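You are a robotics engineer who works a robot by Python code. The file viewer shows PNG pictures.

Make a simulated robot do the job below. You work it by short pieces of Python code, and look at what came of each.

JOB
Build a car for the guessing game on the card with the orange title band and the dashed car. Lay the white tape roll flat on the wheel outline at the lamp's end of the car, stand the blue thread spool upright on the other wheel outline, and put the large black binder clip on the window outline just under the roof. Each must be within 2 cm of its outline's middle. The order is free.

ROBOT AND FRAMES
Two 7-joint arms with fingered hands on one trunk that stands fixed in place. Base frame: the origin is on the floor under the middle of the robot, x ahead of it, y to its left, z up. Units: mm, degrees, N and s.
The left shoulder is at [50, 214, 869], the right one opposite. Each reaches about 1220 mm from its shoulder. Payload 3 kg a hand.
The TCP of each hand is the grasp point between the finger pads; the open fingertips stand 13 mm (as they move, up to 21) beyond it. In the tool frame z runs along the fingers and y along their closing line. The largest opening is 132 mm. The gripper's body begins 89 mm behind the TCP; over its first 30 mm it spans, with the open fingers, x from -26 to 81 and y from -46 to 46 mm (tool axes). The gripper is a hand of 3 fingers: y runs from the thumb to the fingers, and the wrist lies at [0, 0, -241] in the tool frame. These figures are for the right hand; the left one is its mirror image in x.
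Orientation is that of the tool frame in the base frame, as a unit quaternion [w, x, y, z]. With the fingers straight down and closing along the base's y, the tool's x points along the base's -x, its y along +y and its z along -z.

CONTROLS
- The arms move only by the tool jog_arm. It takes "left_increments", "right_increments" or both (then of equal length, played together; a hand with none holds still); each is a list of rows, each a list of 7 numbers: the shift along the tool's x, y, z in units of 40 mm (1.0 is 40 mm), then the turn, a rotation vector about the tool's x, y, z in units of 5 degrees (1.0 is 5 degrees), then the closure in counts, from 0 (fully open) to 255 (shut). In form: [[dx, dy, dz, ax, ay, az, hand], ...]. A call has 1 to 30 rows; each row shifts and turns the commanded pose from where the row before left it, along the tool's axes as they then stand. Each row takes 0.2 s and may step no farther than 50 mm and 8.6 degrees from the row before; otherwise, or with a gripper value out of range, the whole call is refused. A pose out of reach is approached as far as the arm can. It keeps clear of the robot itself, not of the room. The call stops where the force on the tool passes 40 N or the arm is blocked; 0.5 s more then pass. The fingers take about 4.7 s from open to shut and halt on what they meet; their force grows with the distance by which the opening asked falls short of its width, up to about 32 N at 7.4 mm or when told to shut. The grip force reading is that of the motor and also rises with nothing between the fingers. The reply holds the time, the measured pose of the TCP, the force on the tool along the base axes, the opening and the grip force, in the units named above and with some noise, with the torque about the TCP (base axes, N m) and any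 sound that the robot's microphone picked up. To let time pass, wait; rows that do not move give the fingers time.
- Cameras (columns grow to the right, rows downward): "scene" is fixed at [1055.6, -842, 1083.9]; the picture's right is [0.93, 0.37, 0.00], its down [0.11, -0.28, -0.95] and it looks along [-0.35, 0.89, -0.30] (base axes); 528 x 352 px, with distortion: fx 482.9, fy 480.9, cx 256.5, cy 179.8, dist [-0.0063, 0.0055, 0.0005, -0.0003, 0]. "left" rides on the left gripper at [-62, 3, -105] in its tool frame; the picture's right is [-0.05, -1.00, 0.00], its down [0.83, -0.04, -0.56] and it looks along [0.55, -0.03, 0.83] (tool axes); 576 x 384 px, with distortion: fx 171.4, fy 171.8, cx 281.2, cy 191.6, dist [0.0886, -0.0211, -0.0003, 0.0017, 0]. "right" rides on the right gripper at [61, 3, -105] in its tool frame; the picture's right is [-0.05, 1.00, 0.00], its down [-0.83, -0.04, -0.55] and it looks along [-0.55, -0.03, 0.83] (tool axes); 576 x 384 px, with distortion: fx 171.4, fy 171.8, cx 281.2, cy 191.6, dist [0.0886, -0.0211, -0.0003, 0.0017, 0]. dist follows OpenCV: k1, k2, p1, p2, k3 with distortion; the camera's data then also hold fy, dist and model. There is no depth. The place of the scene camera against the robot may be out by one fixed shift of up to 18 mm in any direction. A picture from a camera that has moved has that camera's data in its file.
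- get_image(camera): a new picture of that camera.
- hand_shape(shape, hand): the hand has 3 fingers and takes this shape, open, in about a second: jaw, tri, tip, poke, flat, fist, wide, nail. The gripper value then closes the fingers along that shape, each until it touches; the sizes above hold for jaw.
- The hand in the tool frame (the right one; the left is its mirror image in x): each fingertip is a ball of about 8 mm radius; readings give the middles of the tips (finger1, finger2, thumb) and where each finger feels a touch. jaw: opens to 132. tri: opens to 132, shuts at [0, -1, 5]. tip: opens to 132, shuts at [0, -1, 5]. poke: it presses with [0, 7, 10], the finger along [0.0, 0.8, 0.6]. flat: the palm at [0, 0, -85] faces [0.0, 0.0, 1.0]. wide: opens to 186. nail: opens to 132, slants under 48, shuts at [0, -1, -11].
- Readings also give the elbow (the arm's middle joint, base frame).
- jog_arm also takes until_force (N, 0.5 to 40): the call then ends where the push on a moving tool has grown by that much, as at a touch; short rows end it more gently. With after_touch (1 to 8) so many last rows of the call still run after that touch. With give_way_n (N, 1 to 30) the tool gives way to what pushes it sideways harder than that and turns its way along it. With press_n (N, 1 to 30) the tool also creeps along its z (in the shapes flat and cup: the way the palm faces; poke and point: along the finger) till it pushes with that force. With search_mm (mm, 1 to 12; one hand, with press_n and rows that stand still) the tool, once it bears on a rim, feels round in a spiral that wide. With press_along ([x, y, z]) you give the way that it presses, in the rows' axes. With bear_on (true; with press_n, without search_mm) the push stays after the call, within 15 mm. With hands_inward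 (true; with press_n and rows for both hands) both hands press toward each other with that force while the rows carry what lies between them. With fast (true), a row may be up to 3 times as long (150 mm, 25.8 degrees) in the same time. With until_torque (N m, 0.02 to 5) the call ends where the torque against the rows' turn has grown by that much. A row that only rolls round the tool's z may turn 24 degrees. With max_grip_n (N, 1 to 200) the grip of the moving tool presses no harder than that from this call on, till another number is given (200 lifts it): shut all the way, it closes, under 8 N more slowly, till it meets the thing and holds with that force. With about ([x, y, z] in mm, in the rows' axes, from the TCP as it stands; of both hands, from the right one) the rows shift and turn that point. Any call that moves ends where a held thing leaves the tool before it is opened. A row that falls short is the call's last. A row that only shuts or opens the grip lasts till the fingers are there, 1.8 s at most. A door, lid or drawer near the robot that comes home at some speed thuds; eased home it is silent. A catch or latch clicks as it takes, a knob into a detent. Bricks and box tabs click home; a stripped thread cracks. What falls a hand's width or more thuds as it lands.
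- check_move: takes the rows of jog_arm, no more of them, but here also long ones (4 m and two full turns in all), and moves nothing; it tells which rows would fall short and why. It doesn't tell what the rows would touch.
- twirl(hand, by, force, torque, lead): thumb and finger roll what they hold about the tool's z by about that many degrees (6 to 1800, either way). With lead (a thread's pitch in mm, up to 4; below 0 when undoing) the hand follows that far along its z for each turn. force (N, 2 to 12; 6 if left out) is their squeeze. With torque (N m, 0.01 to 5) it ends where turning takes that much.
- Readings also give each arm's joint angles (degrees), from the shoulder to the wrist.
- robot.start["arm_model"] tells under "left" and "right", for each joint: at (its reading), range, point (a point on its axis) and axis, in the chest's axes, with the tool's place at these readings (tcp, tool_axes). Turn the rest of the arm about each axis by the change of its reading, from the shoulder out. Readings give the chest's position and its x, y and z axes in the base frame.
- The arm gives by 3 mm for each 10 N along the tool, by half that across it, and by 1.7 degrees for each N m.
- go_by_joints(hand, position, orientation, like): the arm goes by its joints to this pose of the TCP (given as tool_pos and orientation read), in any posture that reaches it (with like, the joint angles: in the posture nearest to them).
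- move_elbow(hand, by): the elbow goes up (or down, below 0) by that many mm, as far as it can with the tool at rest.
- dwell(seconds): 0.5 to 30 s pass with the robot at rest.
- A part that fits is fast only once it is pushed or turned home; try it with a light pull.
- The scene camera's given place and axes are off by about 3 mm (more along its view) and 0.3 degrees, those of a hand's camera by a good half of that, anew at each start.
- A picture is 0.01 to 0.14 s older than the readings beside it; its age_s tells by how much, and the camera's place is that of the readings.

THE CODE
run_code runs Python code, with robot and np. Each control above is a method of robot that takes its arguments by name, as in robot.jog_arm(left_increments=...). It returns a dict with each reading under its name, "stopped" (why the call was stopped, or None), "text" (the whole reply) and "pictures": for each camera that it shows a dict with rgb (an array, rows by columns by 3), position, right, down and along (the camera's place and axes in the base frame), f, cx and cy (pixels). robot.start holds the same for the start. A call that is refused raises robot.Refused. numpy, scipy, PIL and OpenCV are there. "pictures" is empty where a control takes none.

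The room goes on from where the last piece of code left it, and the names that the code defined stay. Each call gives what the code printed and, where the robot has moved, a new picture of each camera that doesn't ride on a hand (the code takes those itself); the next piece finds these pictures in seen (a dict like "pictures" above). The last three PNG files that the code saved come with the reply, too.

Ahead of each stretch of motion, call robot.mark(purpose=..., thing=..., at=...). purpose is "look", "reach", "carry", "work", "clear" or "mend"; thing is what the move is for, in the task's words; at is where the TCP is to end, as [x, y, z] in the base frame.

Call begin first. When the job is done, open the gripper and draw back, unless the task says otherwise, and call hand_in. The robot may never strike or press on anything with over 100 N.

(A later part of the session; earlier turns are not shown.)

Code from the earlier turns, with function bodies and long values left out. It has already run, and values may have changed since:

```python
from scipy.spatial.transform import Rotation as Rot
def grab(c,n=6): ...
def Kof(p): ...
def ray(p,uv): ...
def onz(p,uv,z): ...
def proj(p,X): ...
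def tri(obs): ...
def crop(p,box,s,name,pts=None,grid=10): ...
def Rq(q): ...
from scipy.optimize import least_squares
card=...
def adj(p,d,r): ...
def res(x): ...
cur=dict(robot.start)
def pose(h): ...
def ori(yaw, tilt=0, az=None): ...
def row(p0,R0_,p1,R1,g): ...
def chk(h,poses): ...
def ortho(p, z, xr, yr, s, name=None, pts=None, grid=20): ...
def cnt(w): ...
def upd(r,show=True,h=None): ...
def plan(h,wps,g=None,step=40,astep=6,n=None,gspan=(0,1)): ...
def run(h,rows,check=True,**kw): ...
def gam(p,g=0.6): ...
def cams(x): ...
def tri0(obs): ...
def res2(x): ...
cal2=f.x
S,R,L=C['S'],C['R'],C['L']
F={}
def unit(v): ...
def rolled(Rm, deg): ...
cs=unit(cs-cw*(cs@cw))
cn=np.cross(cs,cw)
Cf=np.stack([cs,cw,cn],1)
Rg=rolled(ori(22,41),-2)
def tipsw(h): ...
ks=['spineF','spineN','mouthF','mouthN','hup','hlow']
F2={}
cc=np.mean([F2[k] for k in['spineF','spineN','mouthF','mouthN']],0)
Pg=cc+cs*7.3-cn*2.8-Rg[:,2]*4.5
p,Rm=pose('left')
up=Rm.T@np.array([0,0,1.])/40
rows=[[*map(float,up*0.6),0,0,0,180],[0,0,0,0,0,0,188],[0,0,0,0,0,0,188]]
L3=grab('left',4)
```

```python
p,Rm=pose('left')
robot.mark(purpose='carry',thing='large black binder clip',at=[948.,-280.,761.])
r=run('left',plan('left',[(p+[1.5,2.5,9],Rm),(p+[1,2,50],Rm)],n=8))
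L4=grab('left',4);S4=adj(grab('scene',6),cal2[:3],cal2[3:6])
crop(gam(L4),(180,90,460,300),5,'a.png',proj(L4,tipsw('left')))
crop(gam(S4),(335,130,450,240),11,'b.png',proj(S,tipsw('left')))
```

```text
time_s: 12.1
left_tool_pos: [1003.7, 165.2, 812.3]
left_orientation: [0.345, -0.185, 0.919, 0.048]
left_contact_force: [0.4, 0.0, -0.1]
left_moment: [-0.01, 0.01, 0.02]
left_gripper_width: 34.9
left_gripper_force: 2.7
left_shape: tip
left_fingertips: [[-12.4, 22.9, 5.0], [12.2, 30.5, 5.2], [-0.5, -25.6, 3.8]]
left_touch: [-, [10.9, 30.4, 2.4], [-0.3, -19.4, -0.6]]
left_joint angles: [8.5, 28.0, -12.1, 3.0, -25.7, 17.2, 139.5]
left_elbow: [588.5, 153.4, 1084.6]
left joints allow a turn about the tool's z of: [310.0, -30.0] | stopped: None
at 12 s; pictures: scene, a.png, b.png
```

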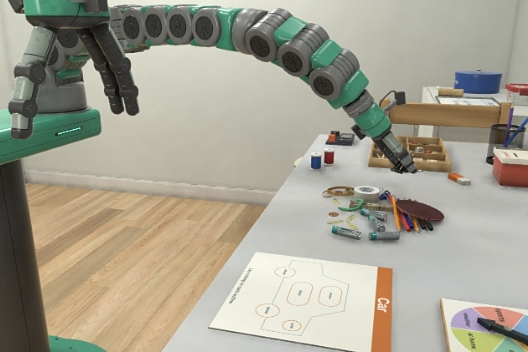

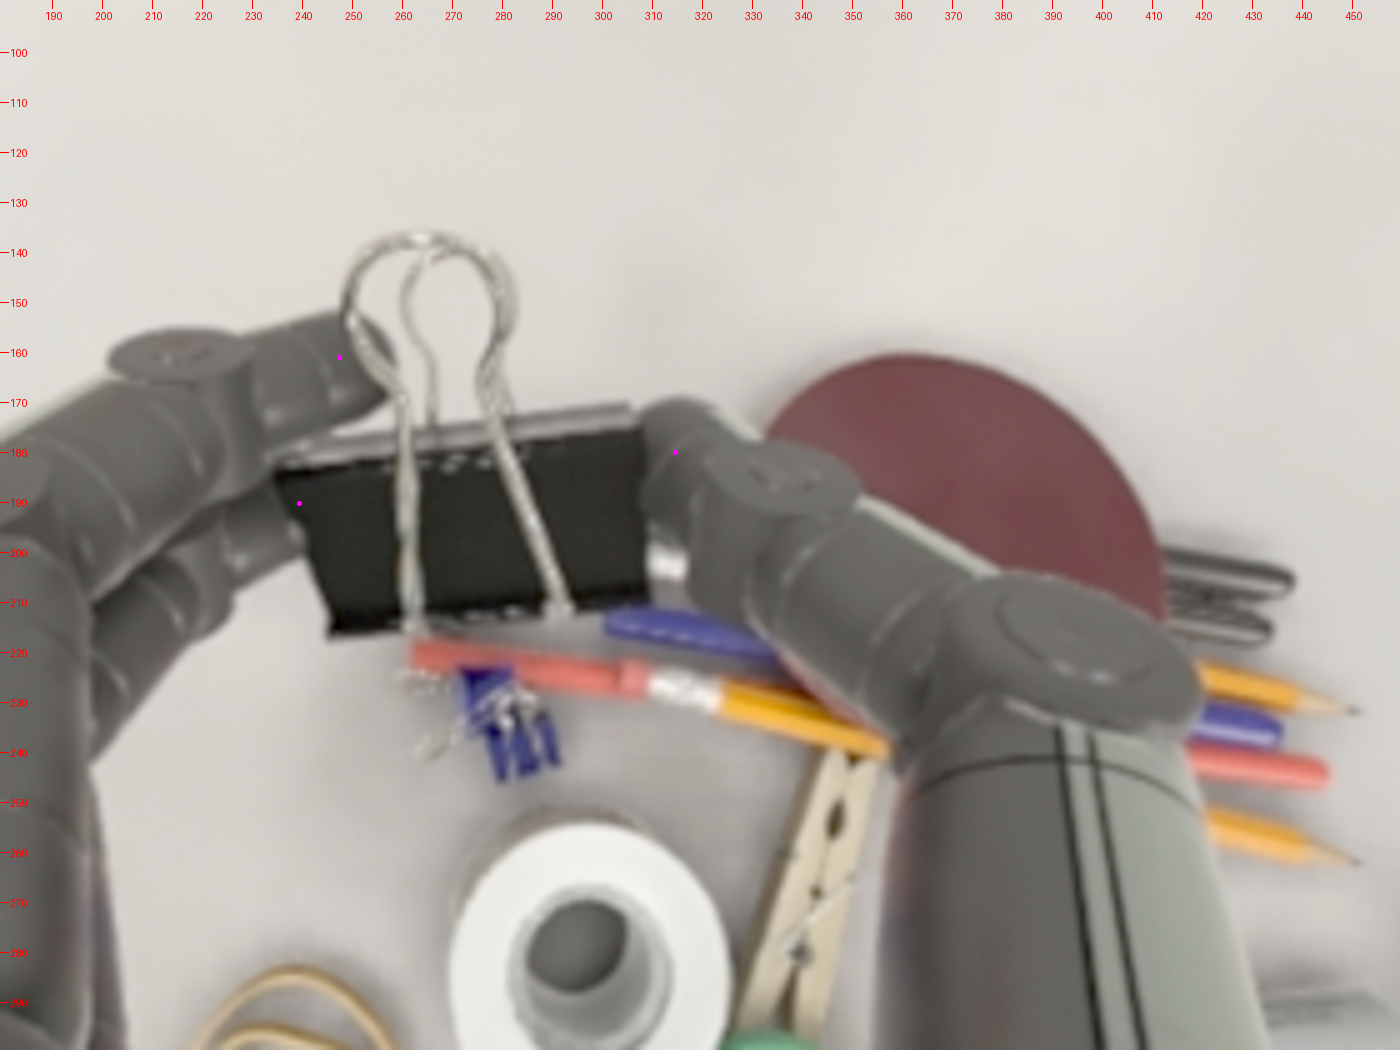

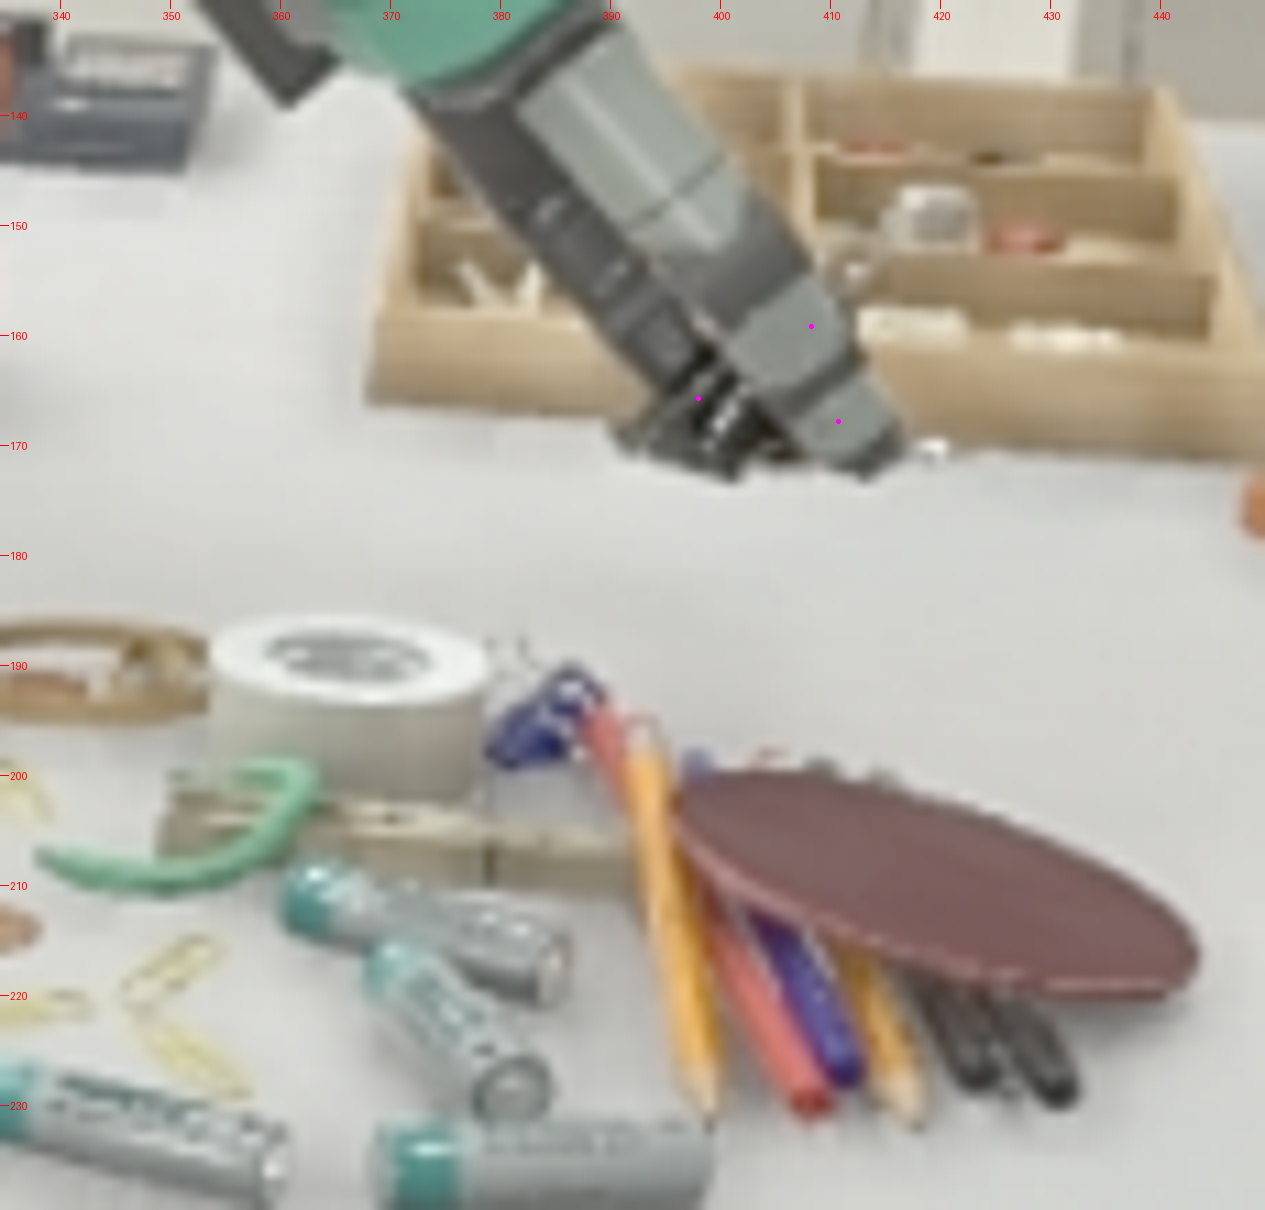

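```python
M={'mouthF':(0,25.5,.5),'mouthN':(0,-25.5,.5),'spineF':(23.5,25.5,21),'spineN':(23.5,-25.5,21),'botN':(31.3,-25.5,0),'botF':(31.3,25.5,0),'hup':(49,0,46),'hlow':(63,0,-1)}
oL={'spineF':(234,183),'spineN':(308.5,174.5),'mouthF':(244.5,217.5),'mouthN':(309.5,211),'botN':(305.5,170.7)}
oS={'mouthN':(401.3,172.8),'mouthF':(390,169.3)}
def rs(x):
    Q=Rot.from_euler('ZYX',x[3:],degrees=True).as_matrix()
    return np.concatenate([proj(L4,x[:3]+Q@M[k])[0]-uv for k,uv in oL.items()]+[proj(S4,x[:3]+Q@M[k])[0]-uv for k,uv in oS.items()])
f=least_squares(rs,[985,155,795,30,0,-7]);print(f.x.round(1),f.fun.round(1))
Q=Rot.from_euler('ZYX',f.x[3:],degrees=True).as_matrix();p,Rm=pose('left')
Qt=Rm.T@Q;Ot=Rm.T@(f.x[:3]-p);Mt={k:Ot+Qt@v for k,v in M.items()}
ctr=Ot+Qt@np.array([22,0,8.])
for az,t,ro in [(-29,45,3),(-29,46,3),(-29,47,3),(-29,48,3),(-29,50,3)]:
    Rp=rolled(ori(az,t),ro);low=min((Rp@v)[2] for v in Mt.values())
    Pp=np.array([947.5,-280,0])-Rp@ctr;Pp[2]=741-low
    print(t,Pp.round(1),Rot.from_matrix(Rp@Qt).as_euler('ZYX',degrees=True).round(1),{k:round((Pp+Rp@v)[2],1) for k,v in Mt.items()},(Pp+np.array(cur['left_fingertips'])@Rp.T)[:,2].round(1))
    print(chk('left',[(Pp+[0,0,40],Rp),(Pp-[0,0,4],Rp)])['text'].split('\n')[0])
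```

```text
[982.7 156.8 797.   29.8   0.8  -8. ] [ 0.2  0.  -0.   0.2  0.5 -0.7  0.3 -0.8 -0.5  0.2 -1.8 -0.5 -1.  -0.5]
45 [ 945.3 -284.4  758.9] [-21.3  -4.1  -3.4] {'mouthF': np.float64(741.0), 'mouthN': np.float64(744.0), 'spineF': np.float64(763.1), 'spineN': np.float64(766.1), 'botN': np.float64(745.8), 'botF': np.float64(742.8), 'hup': np.float64(791.3), 'hlow': np.float64(745.6)} [765.3 748.2 755.3]
left hand would fall short: row 1, 2 (row 1: the arm can't take that pose from this posture; short by 33.0 mm and 4.0 degrees; no clear posture reaches the last pose from here; it does with the tool turned by [1.0, -13.0, 7.0] degrees about the base axes)
46 [ 945.2 -284.3  759.4] [-21.3  -5.1  -3.6] {'mouthF': np.float64(741.0), 'mouthN': np.float64(744.2), 'spineF': np.float64(763.5), 'spineN': np.float64(766.6), 'botN': np.float64(746.4), 'botF': np.float64(743.3), 'hup': np.float64(792.2), 'hlow': np.float64(746.7)} [766.  748.6 755.7]
left hand would fall short: row 1, 2 (row 1: the arm can't take that pose from this posture; short by 23.0 mm and 3.0 degrees; no clear posture reaches the last pose from here; it does with the tool turned by [1.0, -13.0, 7.0] degrees about the base axes)
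47 [ 945.1 -284.3  759.8] [-21.3  -6.1  -3.7] {'mouthF': np.float64(741.0), 'mouthN': np.float64(744.3), 'spineF': np.float64(763.8), 'spineN': np.float64(767.1), 'botN': np.float64(747.1), 'botF': np.float64(743.8), 'hup': np.float64(793.0), 'hlow': np.float64(747.8)} [766.6 748.9 756.2]
left hand would fall short: row 1, 2 (row 1: the arm can't take that pose from this posture; short by 10.0 mm and 1.0 degrees; no clear posture reaches the last pose from here; it does with the tool turned by [1.0, -13.0, 7.0] degrees about the base axes)
48 [ 945.  -284.2  760.2] [-21.4  -7.1  -3.8] {'mouthF': np.float64(741.0), 'mouthN': np.float64(744.4), 'spineF': np.float64(764.2), 'spineN': np.float64(767.6), 'botN': np.float64(747.7), 'botF': np.float64(744.4), 'hup': np.float64(793.8), 'hlow': np.float64(749.0)} [767.3 749.3 756.7]
left hand would fall short: row 2 (row 2: the arm can't take that pose from this posture; short by 11.0 mm and 0.0 degrees; no clear posture reaches the last pose from here; it does with the tool turned by [1.0, -13.0, 7.0] degrees about the base axes)
50 [ 944.8 -284.1  761. ] [-21.5  -9.1  -4.1] {'mouthF': np.float64(741.0), 'mouthN': np.float64(744.6), 'spineF': np.float64(764.9), 'spineN': np.float64(768.5), 'botN': np.float64(749.0), 'botF': np.float64(745.4), 'hup': np.float64(795.3), 'hlow': np.float64(751.3)} [768.5 749.9 757.6]
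every row is in reach
at 12 s; pictures: scene
```

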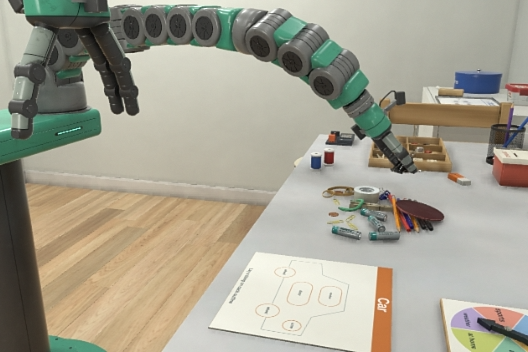

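```python
Rp=rolled(ori(-31,50),7);low=min((Rp@v)[2] for v in Mt.values())
Pp=np.array([949.5,-281,0])-Rp@ctr;Pp[2]=741-low
print(Pp,Rot.from_matrix(Rp@Qt).as_euler('ZYX',degrees=True).round(1))
print(chk('left',[(Pp+[0,0,40],Rp),(Pp-[0,0,5],Rp)])['text'].split('\n')[0])
robot.mark(purpose='carry',thing='large black binder clip',at=[float(v) for v in Pp])
rows=plan('left',[(Pp+[3,35,48],rolled(ori(-28,49.5),6.5)),(Pp+[0,0,18],Rp)],step=32)
r=run('left',rows)
L5=grab('left',4);S5=adj(grab('scene',6),cal2[:3],cal2[3:6])
crop(L5,(0,0,576,384),3,'a.png',proj(L5,[F[k] for k in card]),grid=50)
p,Rm=pose('left')
crop(gam(S5),(240,220,400,340),9,'b.png',proj(S,[p+Rm@v for v in Mt.values()]))
```

```text
[ 946.3604908  -285.41976016  759.07661043] [-24.1  -9.6  -0.1]
every row is in reach
time_s: 16.8
left_tool_pos: [947.6, -283.6, 774.4]
left_orientation: [0.422, 0.266, 0.865, -0.056]
left_contact_force: [0.1, 0.2, -0.5]
left_moment: [0.0, -0.01, 0.02]
left_gripper_width: 35.7
left_gripper_force: 2.7
left_shape: tip
left_fingertips: [[-12.4, 22.9, 5.0], [12.2, 30.5, 5.2], [-0.5, -25.6, 3.8]]
left_touch: [-, [10.8, 30.5, 3.5], [-1.4, -20.6, 0.2]]
left_joint angles: [-22.4, 34.3, -5.6, -3.7, -12.2, 14.1, 93.1]
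left_elbow: [538.1, -58.9, 973.2]
left joints allow a turn about the tool's z of: [260.0, -80.0] | stopped: None
at 17 s; pictures: scene, a.png, b.png
```

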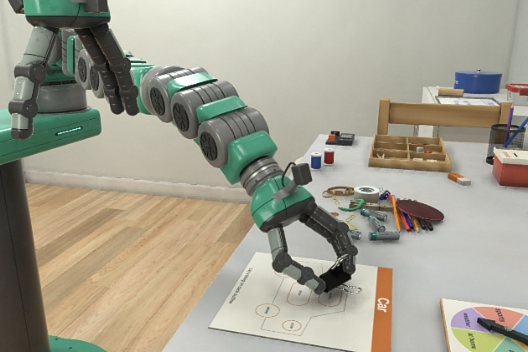

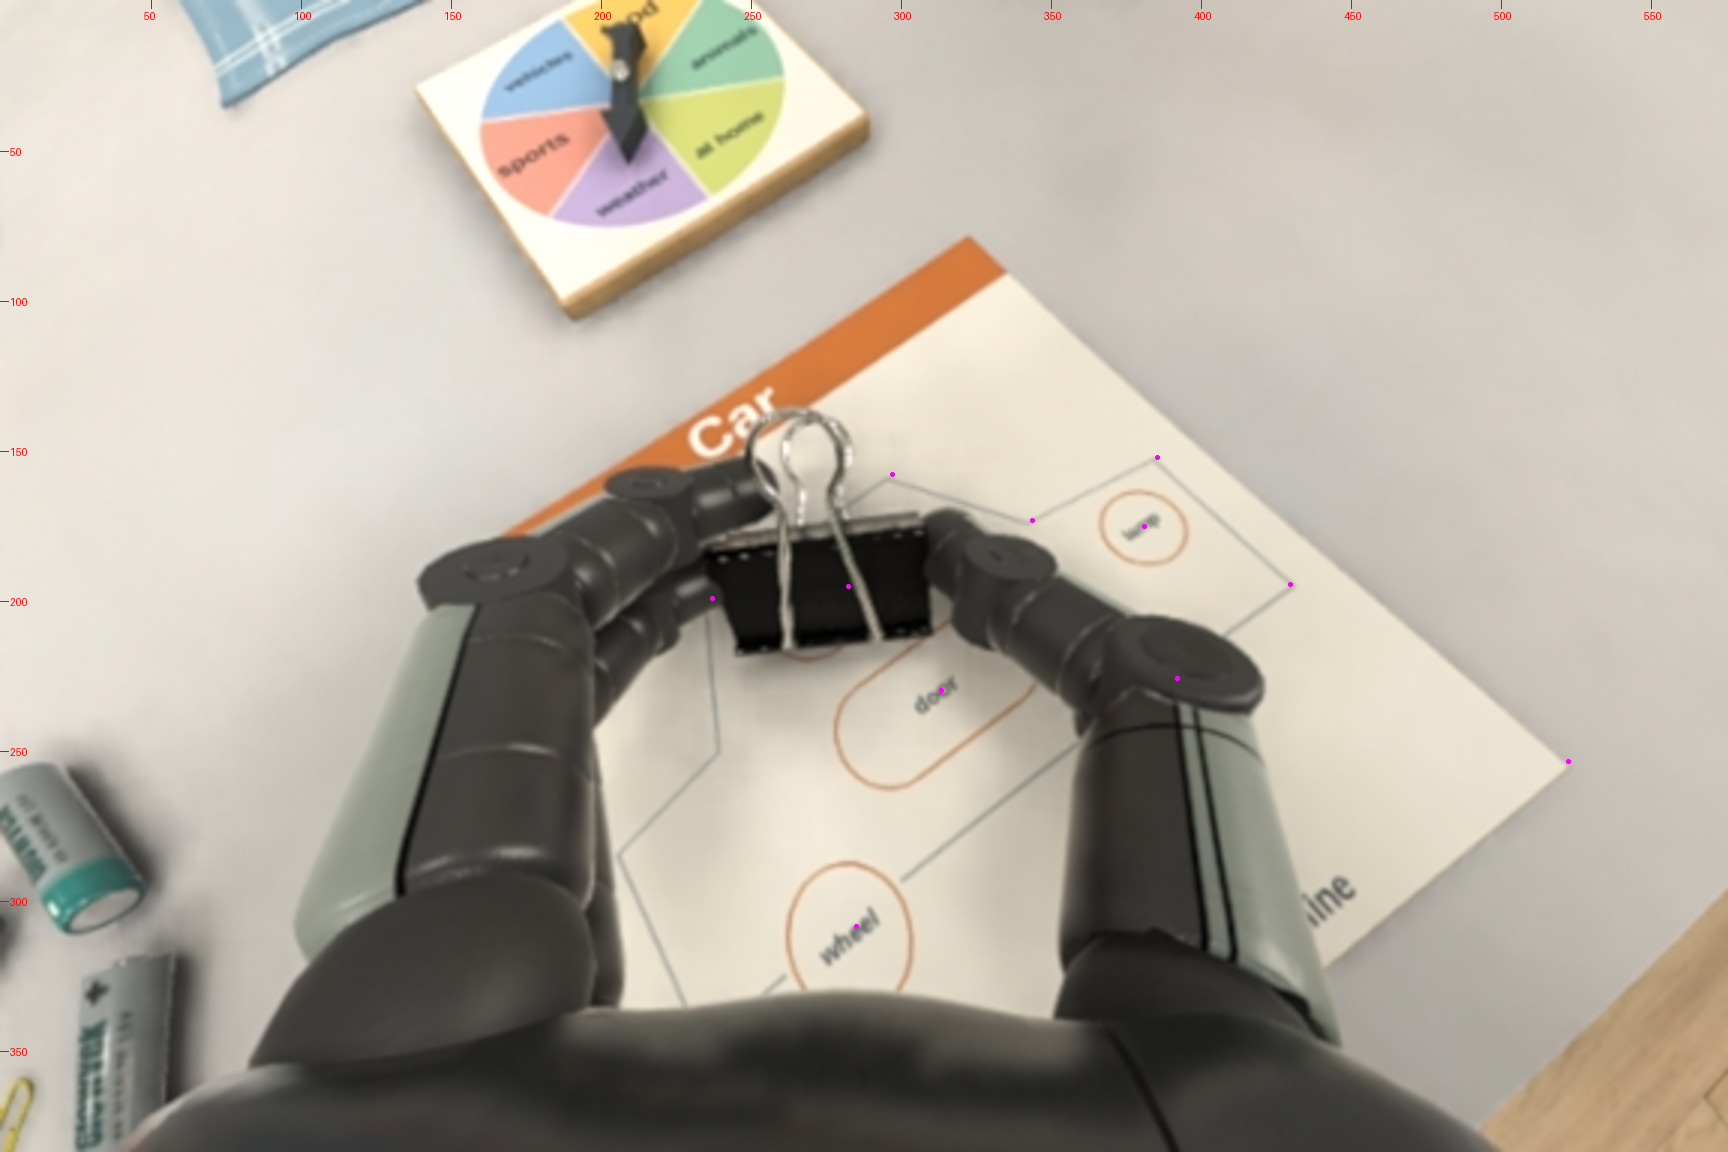

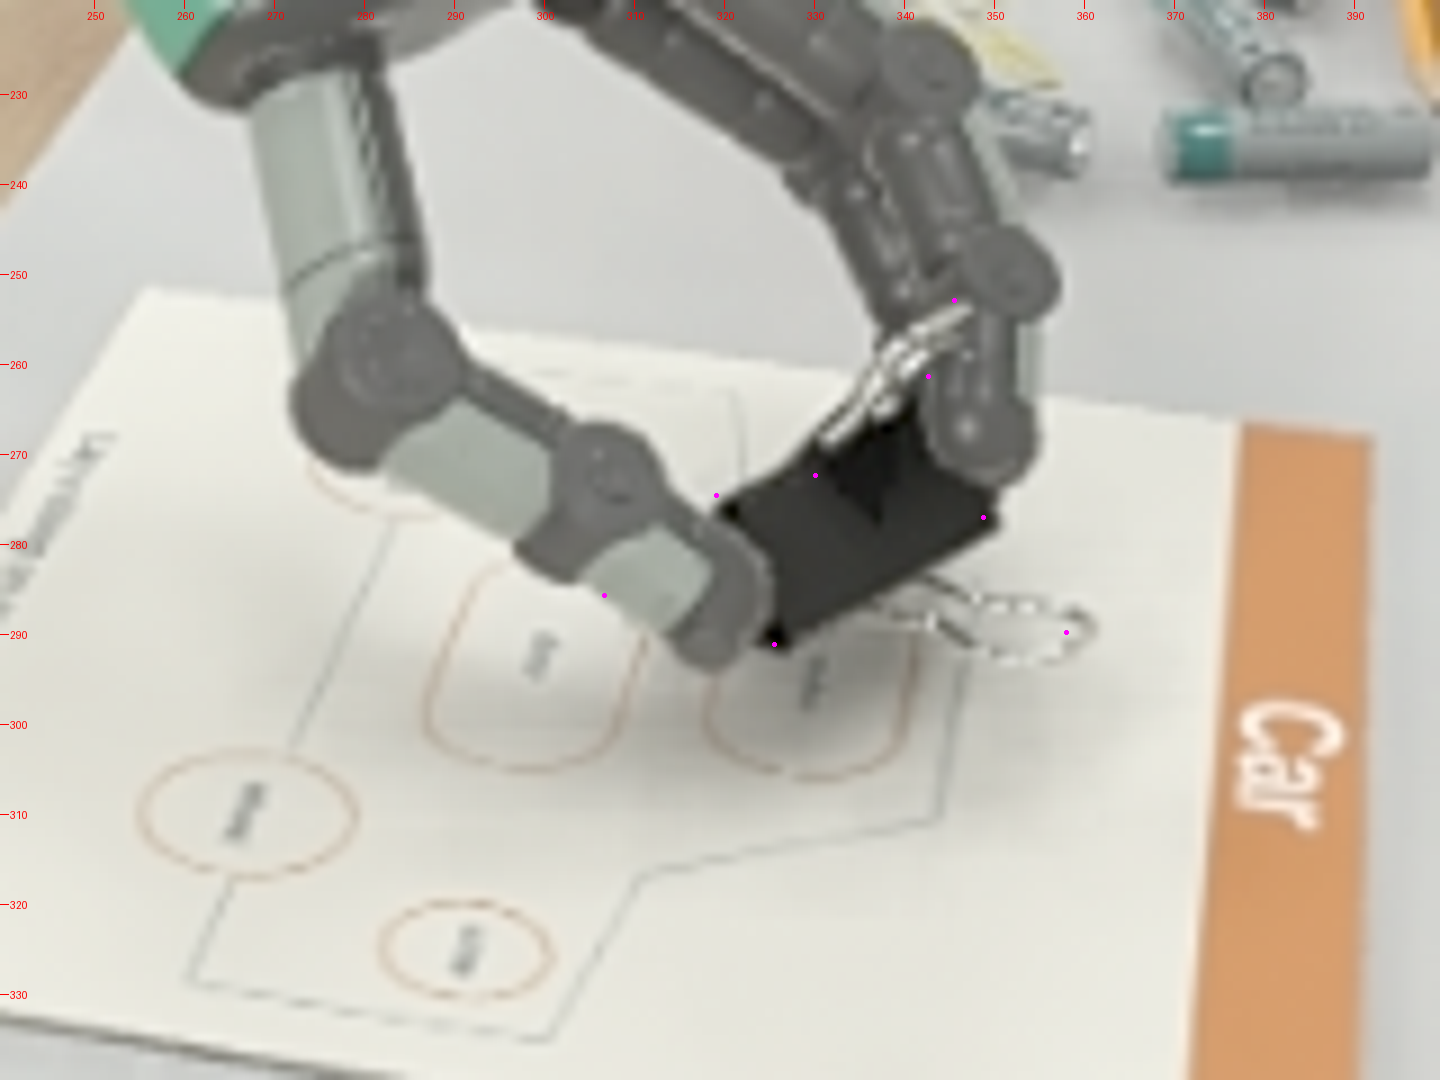

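```python
p,Rm=pose('left')
r=run('left',plan('left',[(np.array([945.5,-284.3,755.0]),Rm)],n=9),until_force=2)
S5=adj(grab('scene',6),cal2[:3],cal2[3:6]);L5=grab('left',4)
p,Rm=pose('left')
crop(gam(S5),(240,220,400,340),9,'b.png',proj(S,[p+Rm@v for v in Mt.values()]))
crop(gam(L5),(180,90,460,300),5,'a.png',proj(L5,[F[k] for k in card]))
```

```text
time_s: 19.1
left_tool_pos: [946.9, -286.6, 758.1]
left_orientation: [0.422, 0.267, 0.865, -0.056]
left_contact_force: [-0.2, 0.1, 0.6]
left_moment: [0.03, -0.02, 0.01]
left_gripper_width: 36.0
left_gripper_force: 2.6
left_shape: tip
left_fingertips: [[-12.4, 22.9, 5.0], [12.2, 30.5, 5.2], [-0.5, -25.6, 3.8]]
left_touch: [-, [13.1, 30.1, 2.6], [-0.1, -19.3, 0.2]]
left_joint angles: [-30.0, 33.3, -0.3, -1.3, -7.9, 11.8, 90.6]
left_elbow: [535.0, -67.1, 979.2]
left joints allow a turn about the tool's z of: [260.0, -80.0]
stopped in row 9 (left hand): the force on the tool changed by as much as was asked; the commanded pose now lies on the row's line, as far along as the tool got | stopped: stopped in row 9 (left hand): the force on the tool changed by as much as was asked; the commanded pose now lies on the row's line, as far along as the tool got
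at 19 s; pictures: scene, b.png, a.png
```

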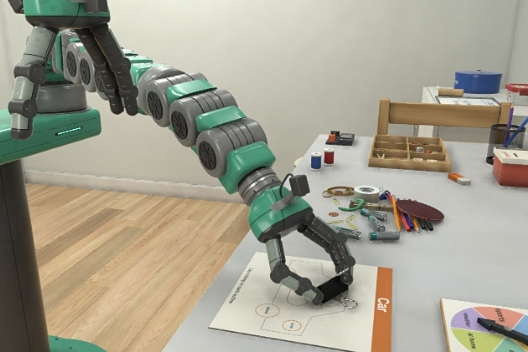

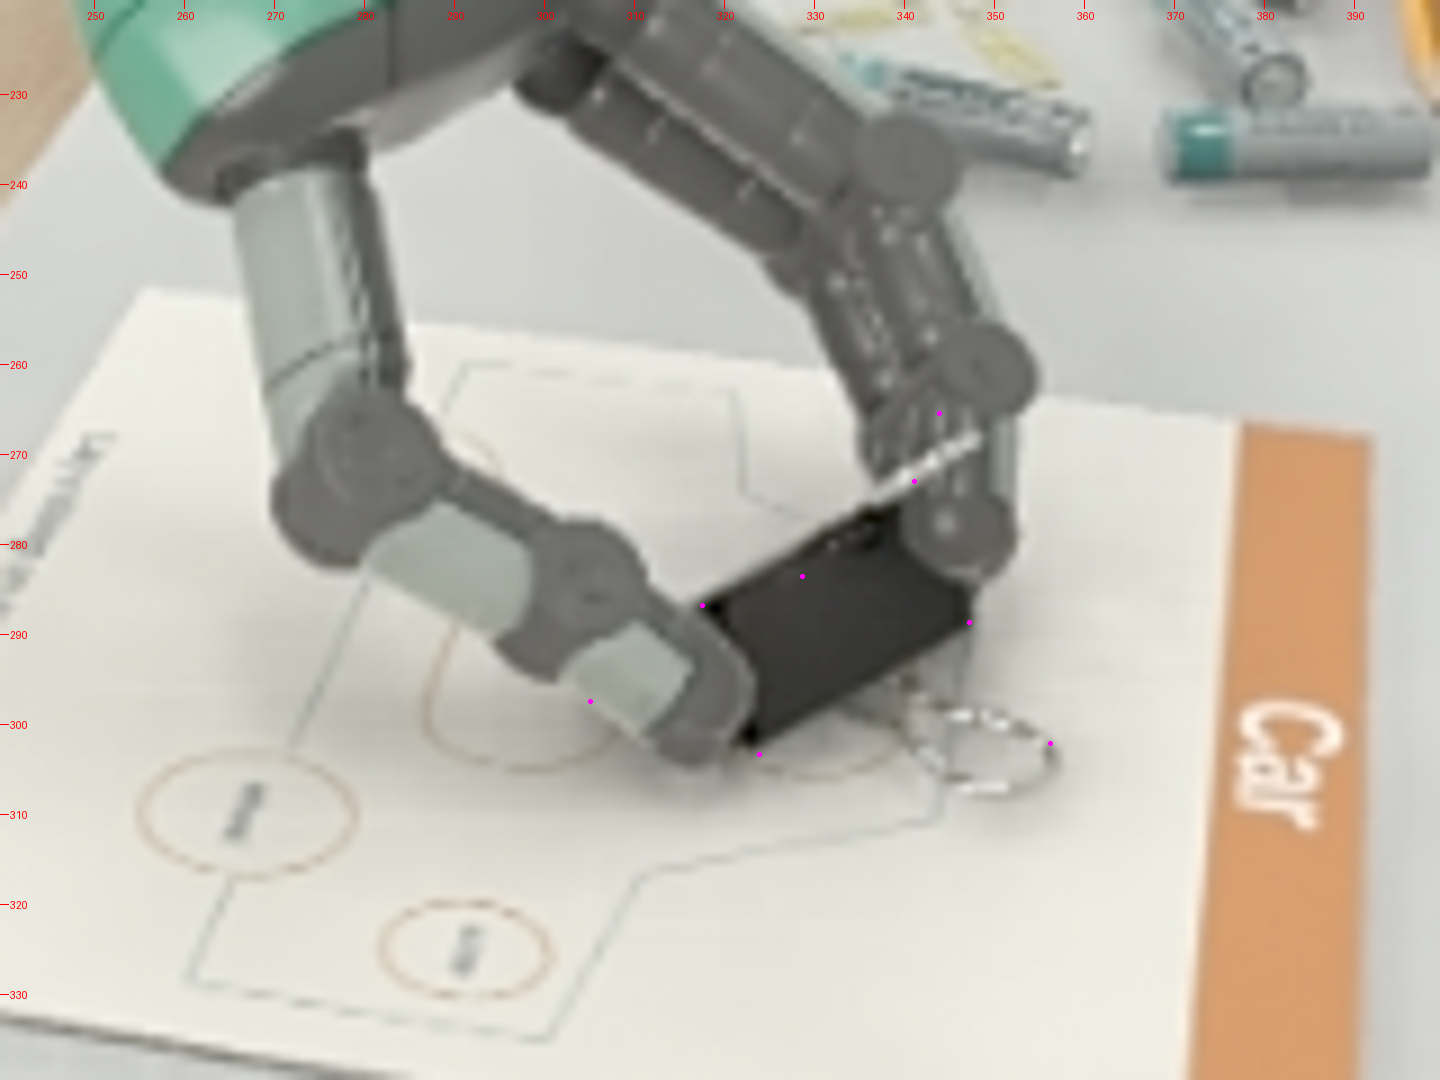

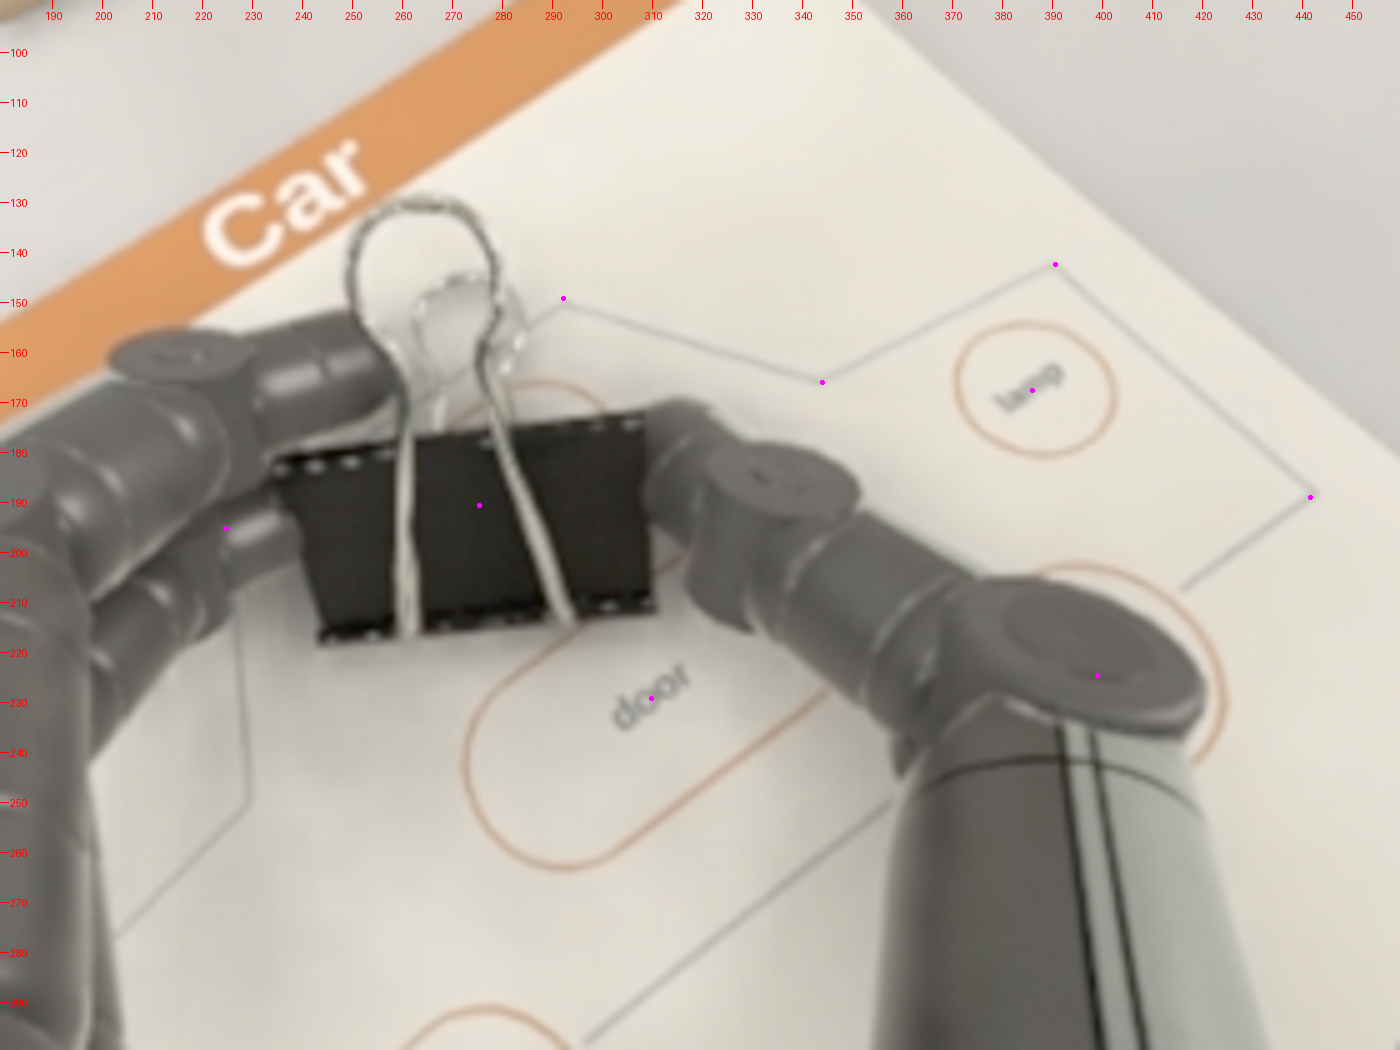

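```python
p,Rm=pose('left')
back=p-Rm[:,2]*40+[0,0,12]
robot.mark(purpose='clear',thing='large black binder clip',at=[float(v) for v in back])
r=run('left',[[0,0,0,0,0,0,150],[0,0,0,0,0,0,110]])
if cur['left_gripper_width']>68:
    r=run('left',plan('left',[(back,Rm)],n=4))
S6=adj(grab('scene',6),cal2[:3],cal2[3:6]);L6=grab('left',4)
crop(gam(S6),(240,220,400,340),9,'b.png')
ortho(L6,741,(830,1040),(-400,-170),5,'a.png',[F[k] for k in card])
F['red']=onz(S,(328.7,149),783.5);print(F['red'],F['blue'])
for az in [25,30,35,40]:
    Rs=ori(az,31);a=np.radians(az);Ps=np.array([F['blue'][0]+2*np.cos(a),F['blue'][1]+2*np.sin(a),772])-Rs[:,2]*4.7
    print(az,chk('left',[(Ps-Rs[:,2]*60,Rs),(Ps,Rs),(Ps+[0,0,70],Rs),((873,-241,830),ori(-29,31)),((873,-241,772),ori(-29,31))])['text'].split('\n')[0])
```

```text
time_s: 21.2
left_tool_pos: [947.4, -285.7, 760.4]
left_orientation: [0.423, 0.264, 0.865, -0.059]
left_contact_force: [-1.2, 1.8, 4.6]
left_mean force: [0.35, 0.43, 1.95]
left_moment: [-0.28, 0.1, -0.07]
left_gripper_width: 77.7
left_gripper_force: 0.0
left_shape: tip
left_fingertips: [[-12.5, 45.6, 4.2], [11.6, 46.2, 4.8], [-0.1, -51.6, 3.9]]
left_touch: [-, -, [4.6, -57.9, 11.3]]
left_joint angles: [-29.8, 33.1, -0.4, -1.0, -7.6, 11.6, 90.7]
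left_elbow: [533.9, -70.7, 981.7]
left joints allow a turn about the tool's z of: [260.0, -80.0] | stopped: None
time_s: 22.5
left_tool_pos: [918.2, -276.1, 794.1]
left_orientation: [0.422, 0.27, 0.864, -0.053]
left_contact_force: [-0.8, 0.0, -0.5]
left_moment: [-0.03, 0.0, -0.03]
left_gripper_width: 76.0
left_gripper_force: 0.0
left_shape: tip
left_fingertips: [[-12.5, 45.6, 4.2], [11.6, 46.2, 4.8], [-0.2, -47.0, 3.1]]
left_joint angles: [-34.4, 27.5, 2.4, 6.8, -12.2, 6.8, 94.0]
left_elbow: [516.5, -71.2, 1071.6]
left joints allow a turn about the tool's z of: [280.0, -90.0] | stopped: None
[800.28216021 347.98111838 783.5       ] [779.7 295.8 783.5]
25 every row is in reach
30 every row is in reach
35 every row is in reach
40 every row is in reach
at 22 s; pictures: scene, b.png, a.png
```

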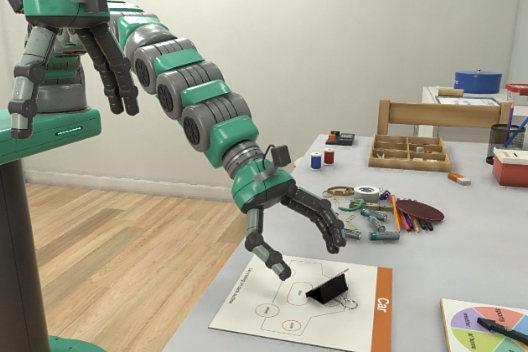

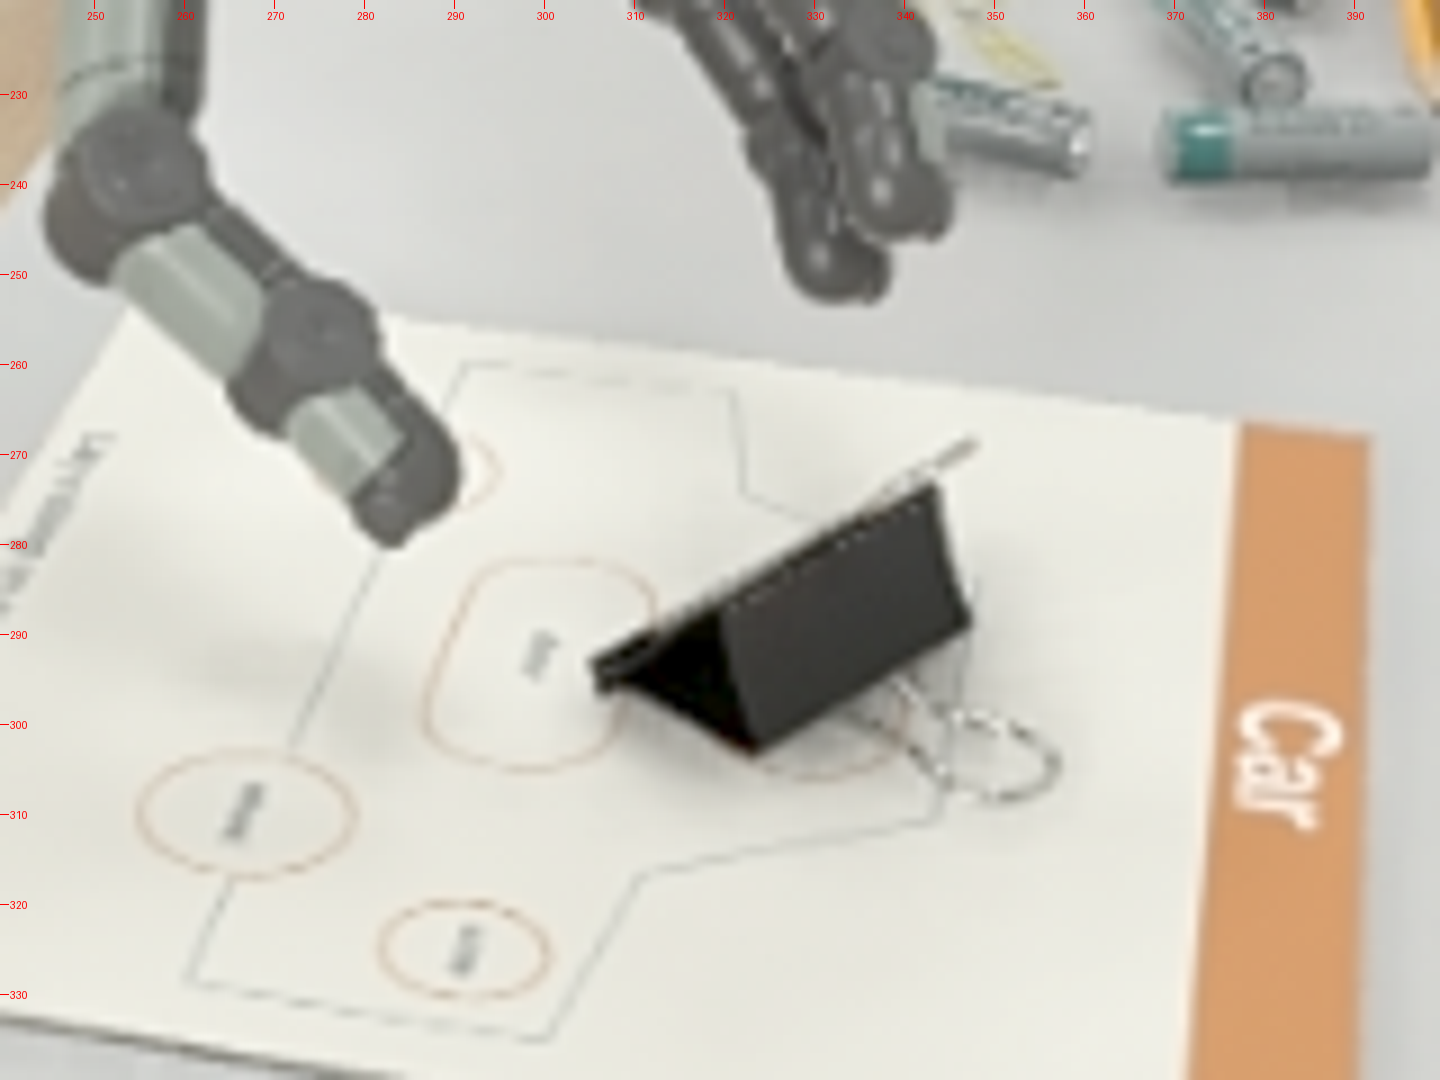

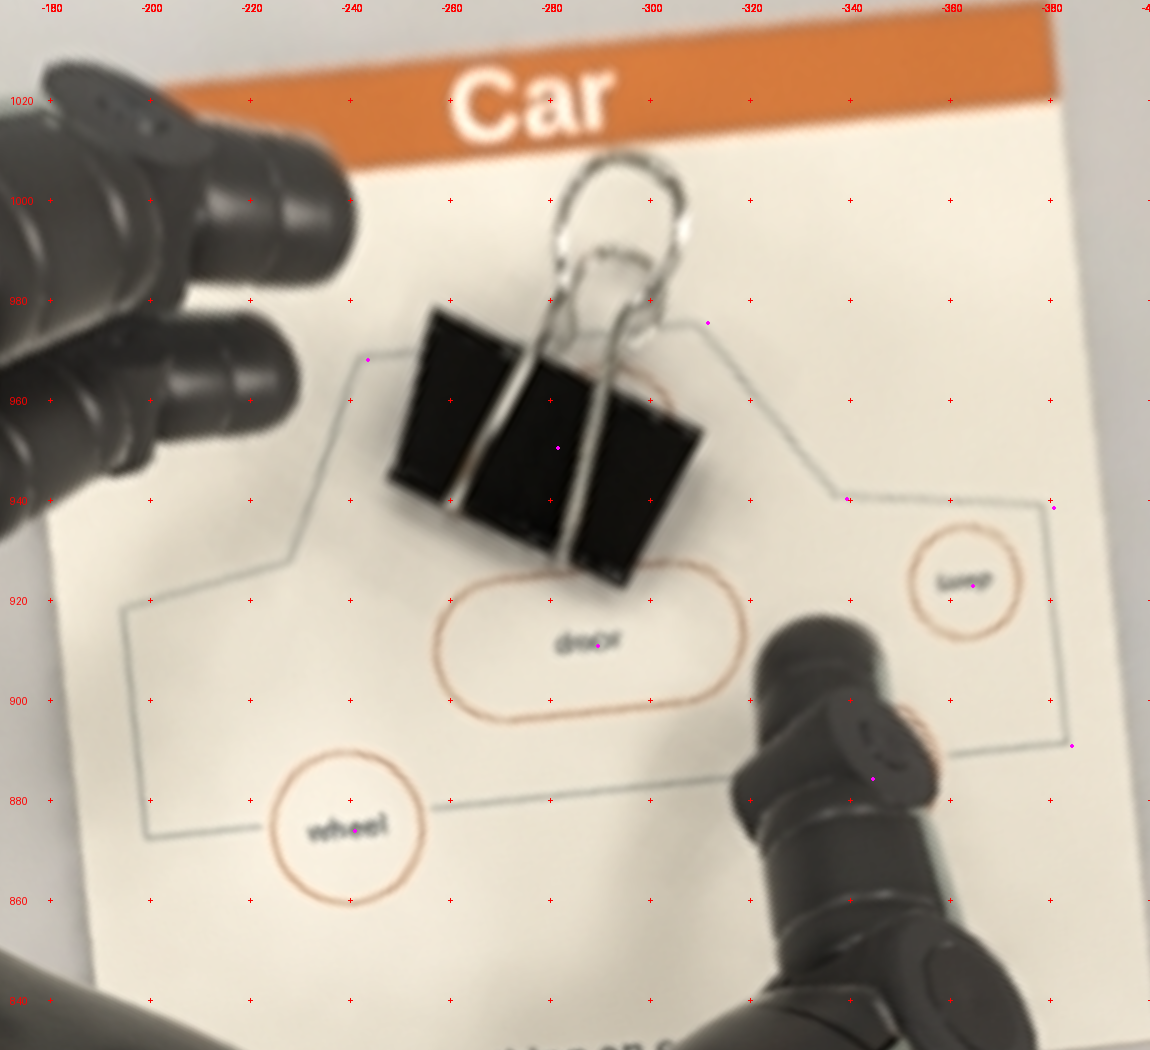

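```python
az=30;Rs=ori(az,31);a=np.radians(az);Ps=np.array([F['blue'][0]+2*np.cos(a),F['blue'][1]+2*np.sin(a),772])-Rs[:,2]*4.7
robot.mark(purpose='reach',thing='blue thread spool',at=[float(v) for v in Ps])
rows=plan('left',[((880,-215,840),ori(-26,46)),((772,220,845),ori(24,32)),(Ps-Rs[:,2]*50,Rs)],166,step=42,gspan=(0.1,0.7))
r=run('left',rows)
S7=adj(grab('scene',6),cal2[:3],cal2[3:6]);L7=grab('left',4)
crop(L7,(0,0,576,384),3,'a.png',proj(L7,[F['blue'],F['red'],F['tape']]),grid=50)
crop(S7,(270,100,370,190),12,'b.png',proj(S7,tipsw('left')))
```

```text
time_s: 26.7
left_tool_pos: [755.6, 285.0, 821.0]
left_orientation: [0.256, -0.25, 0.931, 0.069]
left_contact_force: [-0.4, 0.2, 0.3]
left_moment: [0.0, 0.01, 0.0]
left_gripper_width: 45.5
left_gripper_force: 0.1
left_shape: tip
left_fingertips: [[-11.7, 31.0, 4.7], [11.9, 31.0, 6.3], [0.4, -31.9, 4.1]]
left_joint angles: [6.5, 14.1, -9.1, 23.9, -18.6, 5.7, 145.6]
left_elbow: [468.7, 179.4, 1250.6]
left joints allow a turn about the tool's z of: [340.0, -60.0] | stopped: None
at 27 s; pictures: scene, a.png, b.png
```

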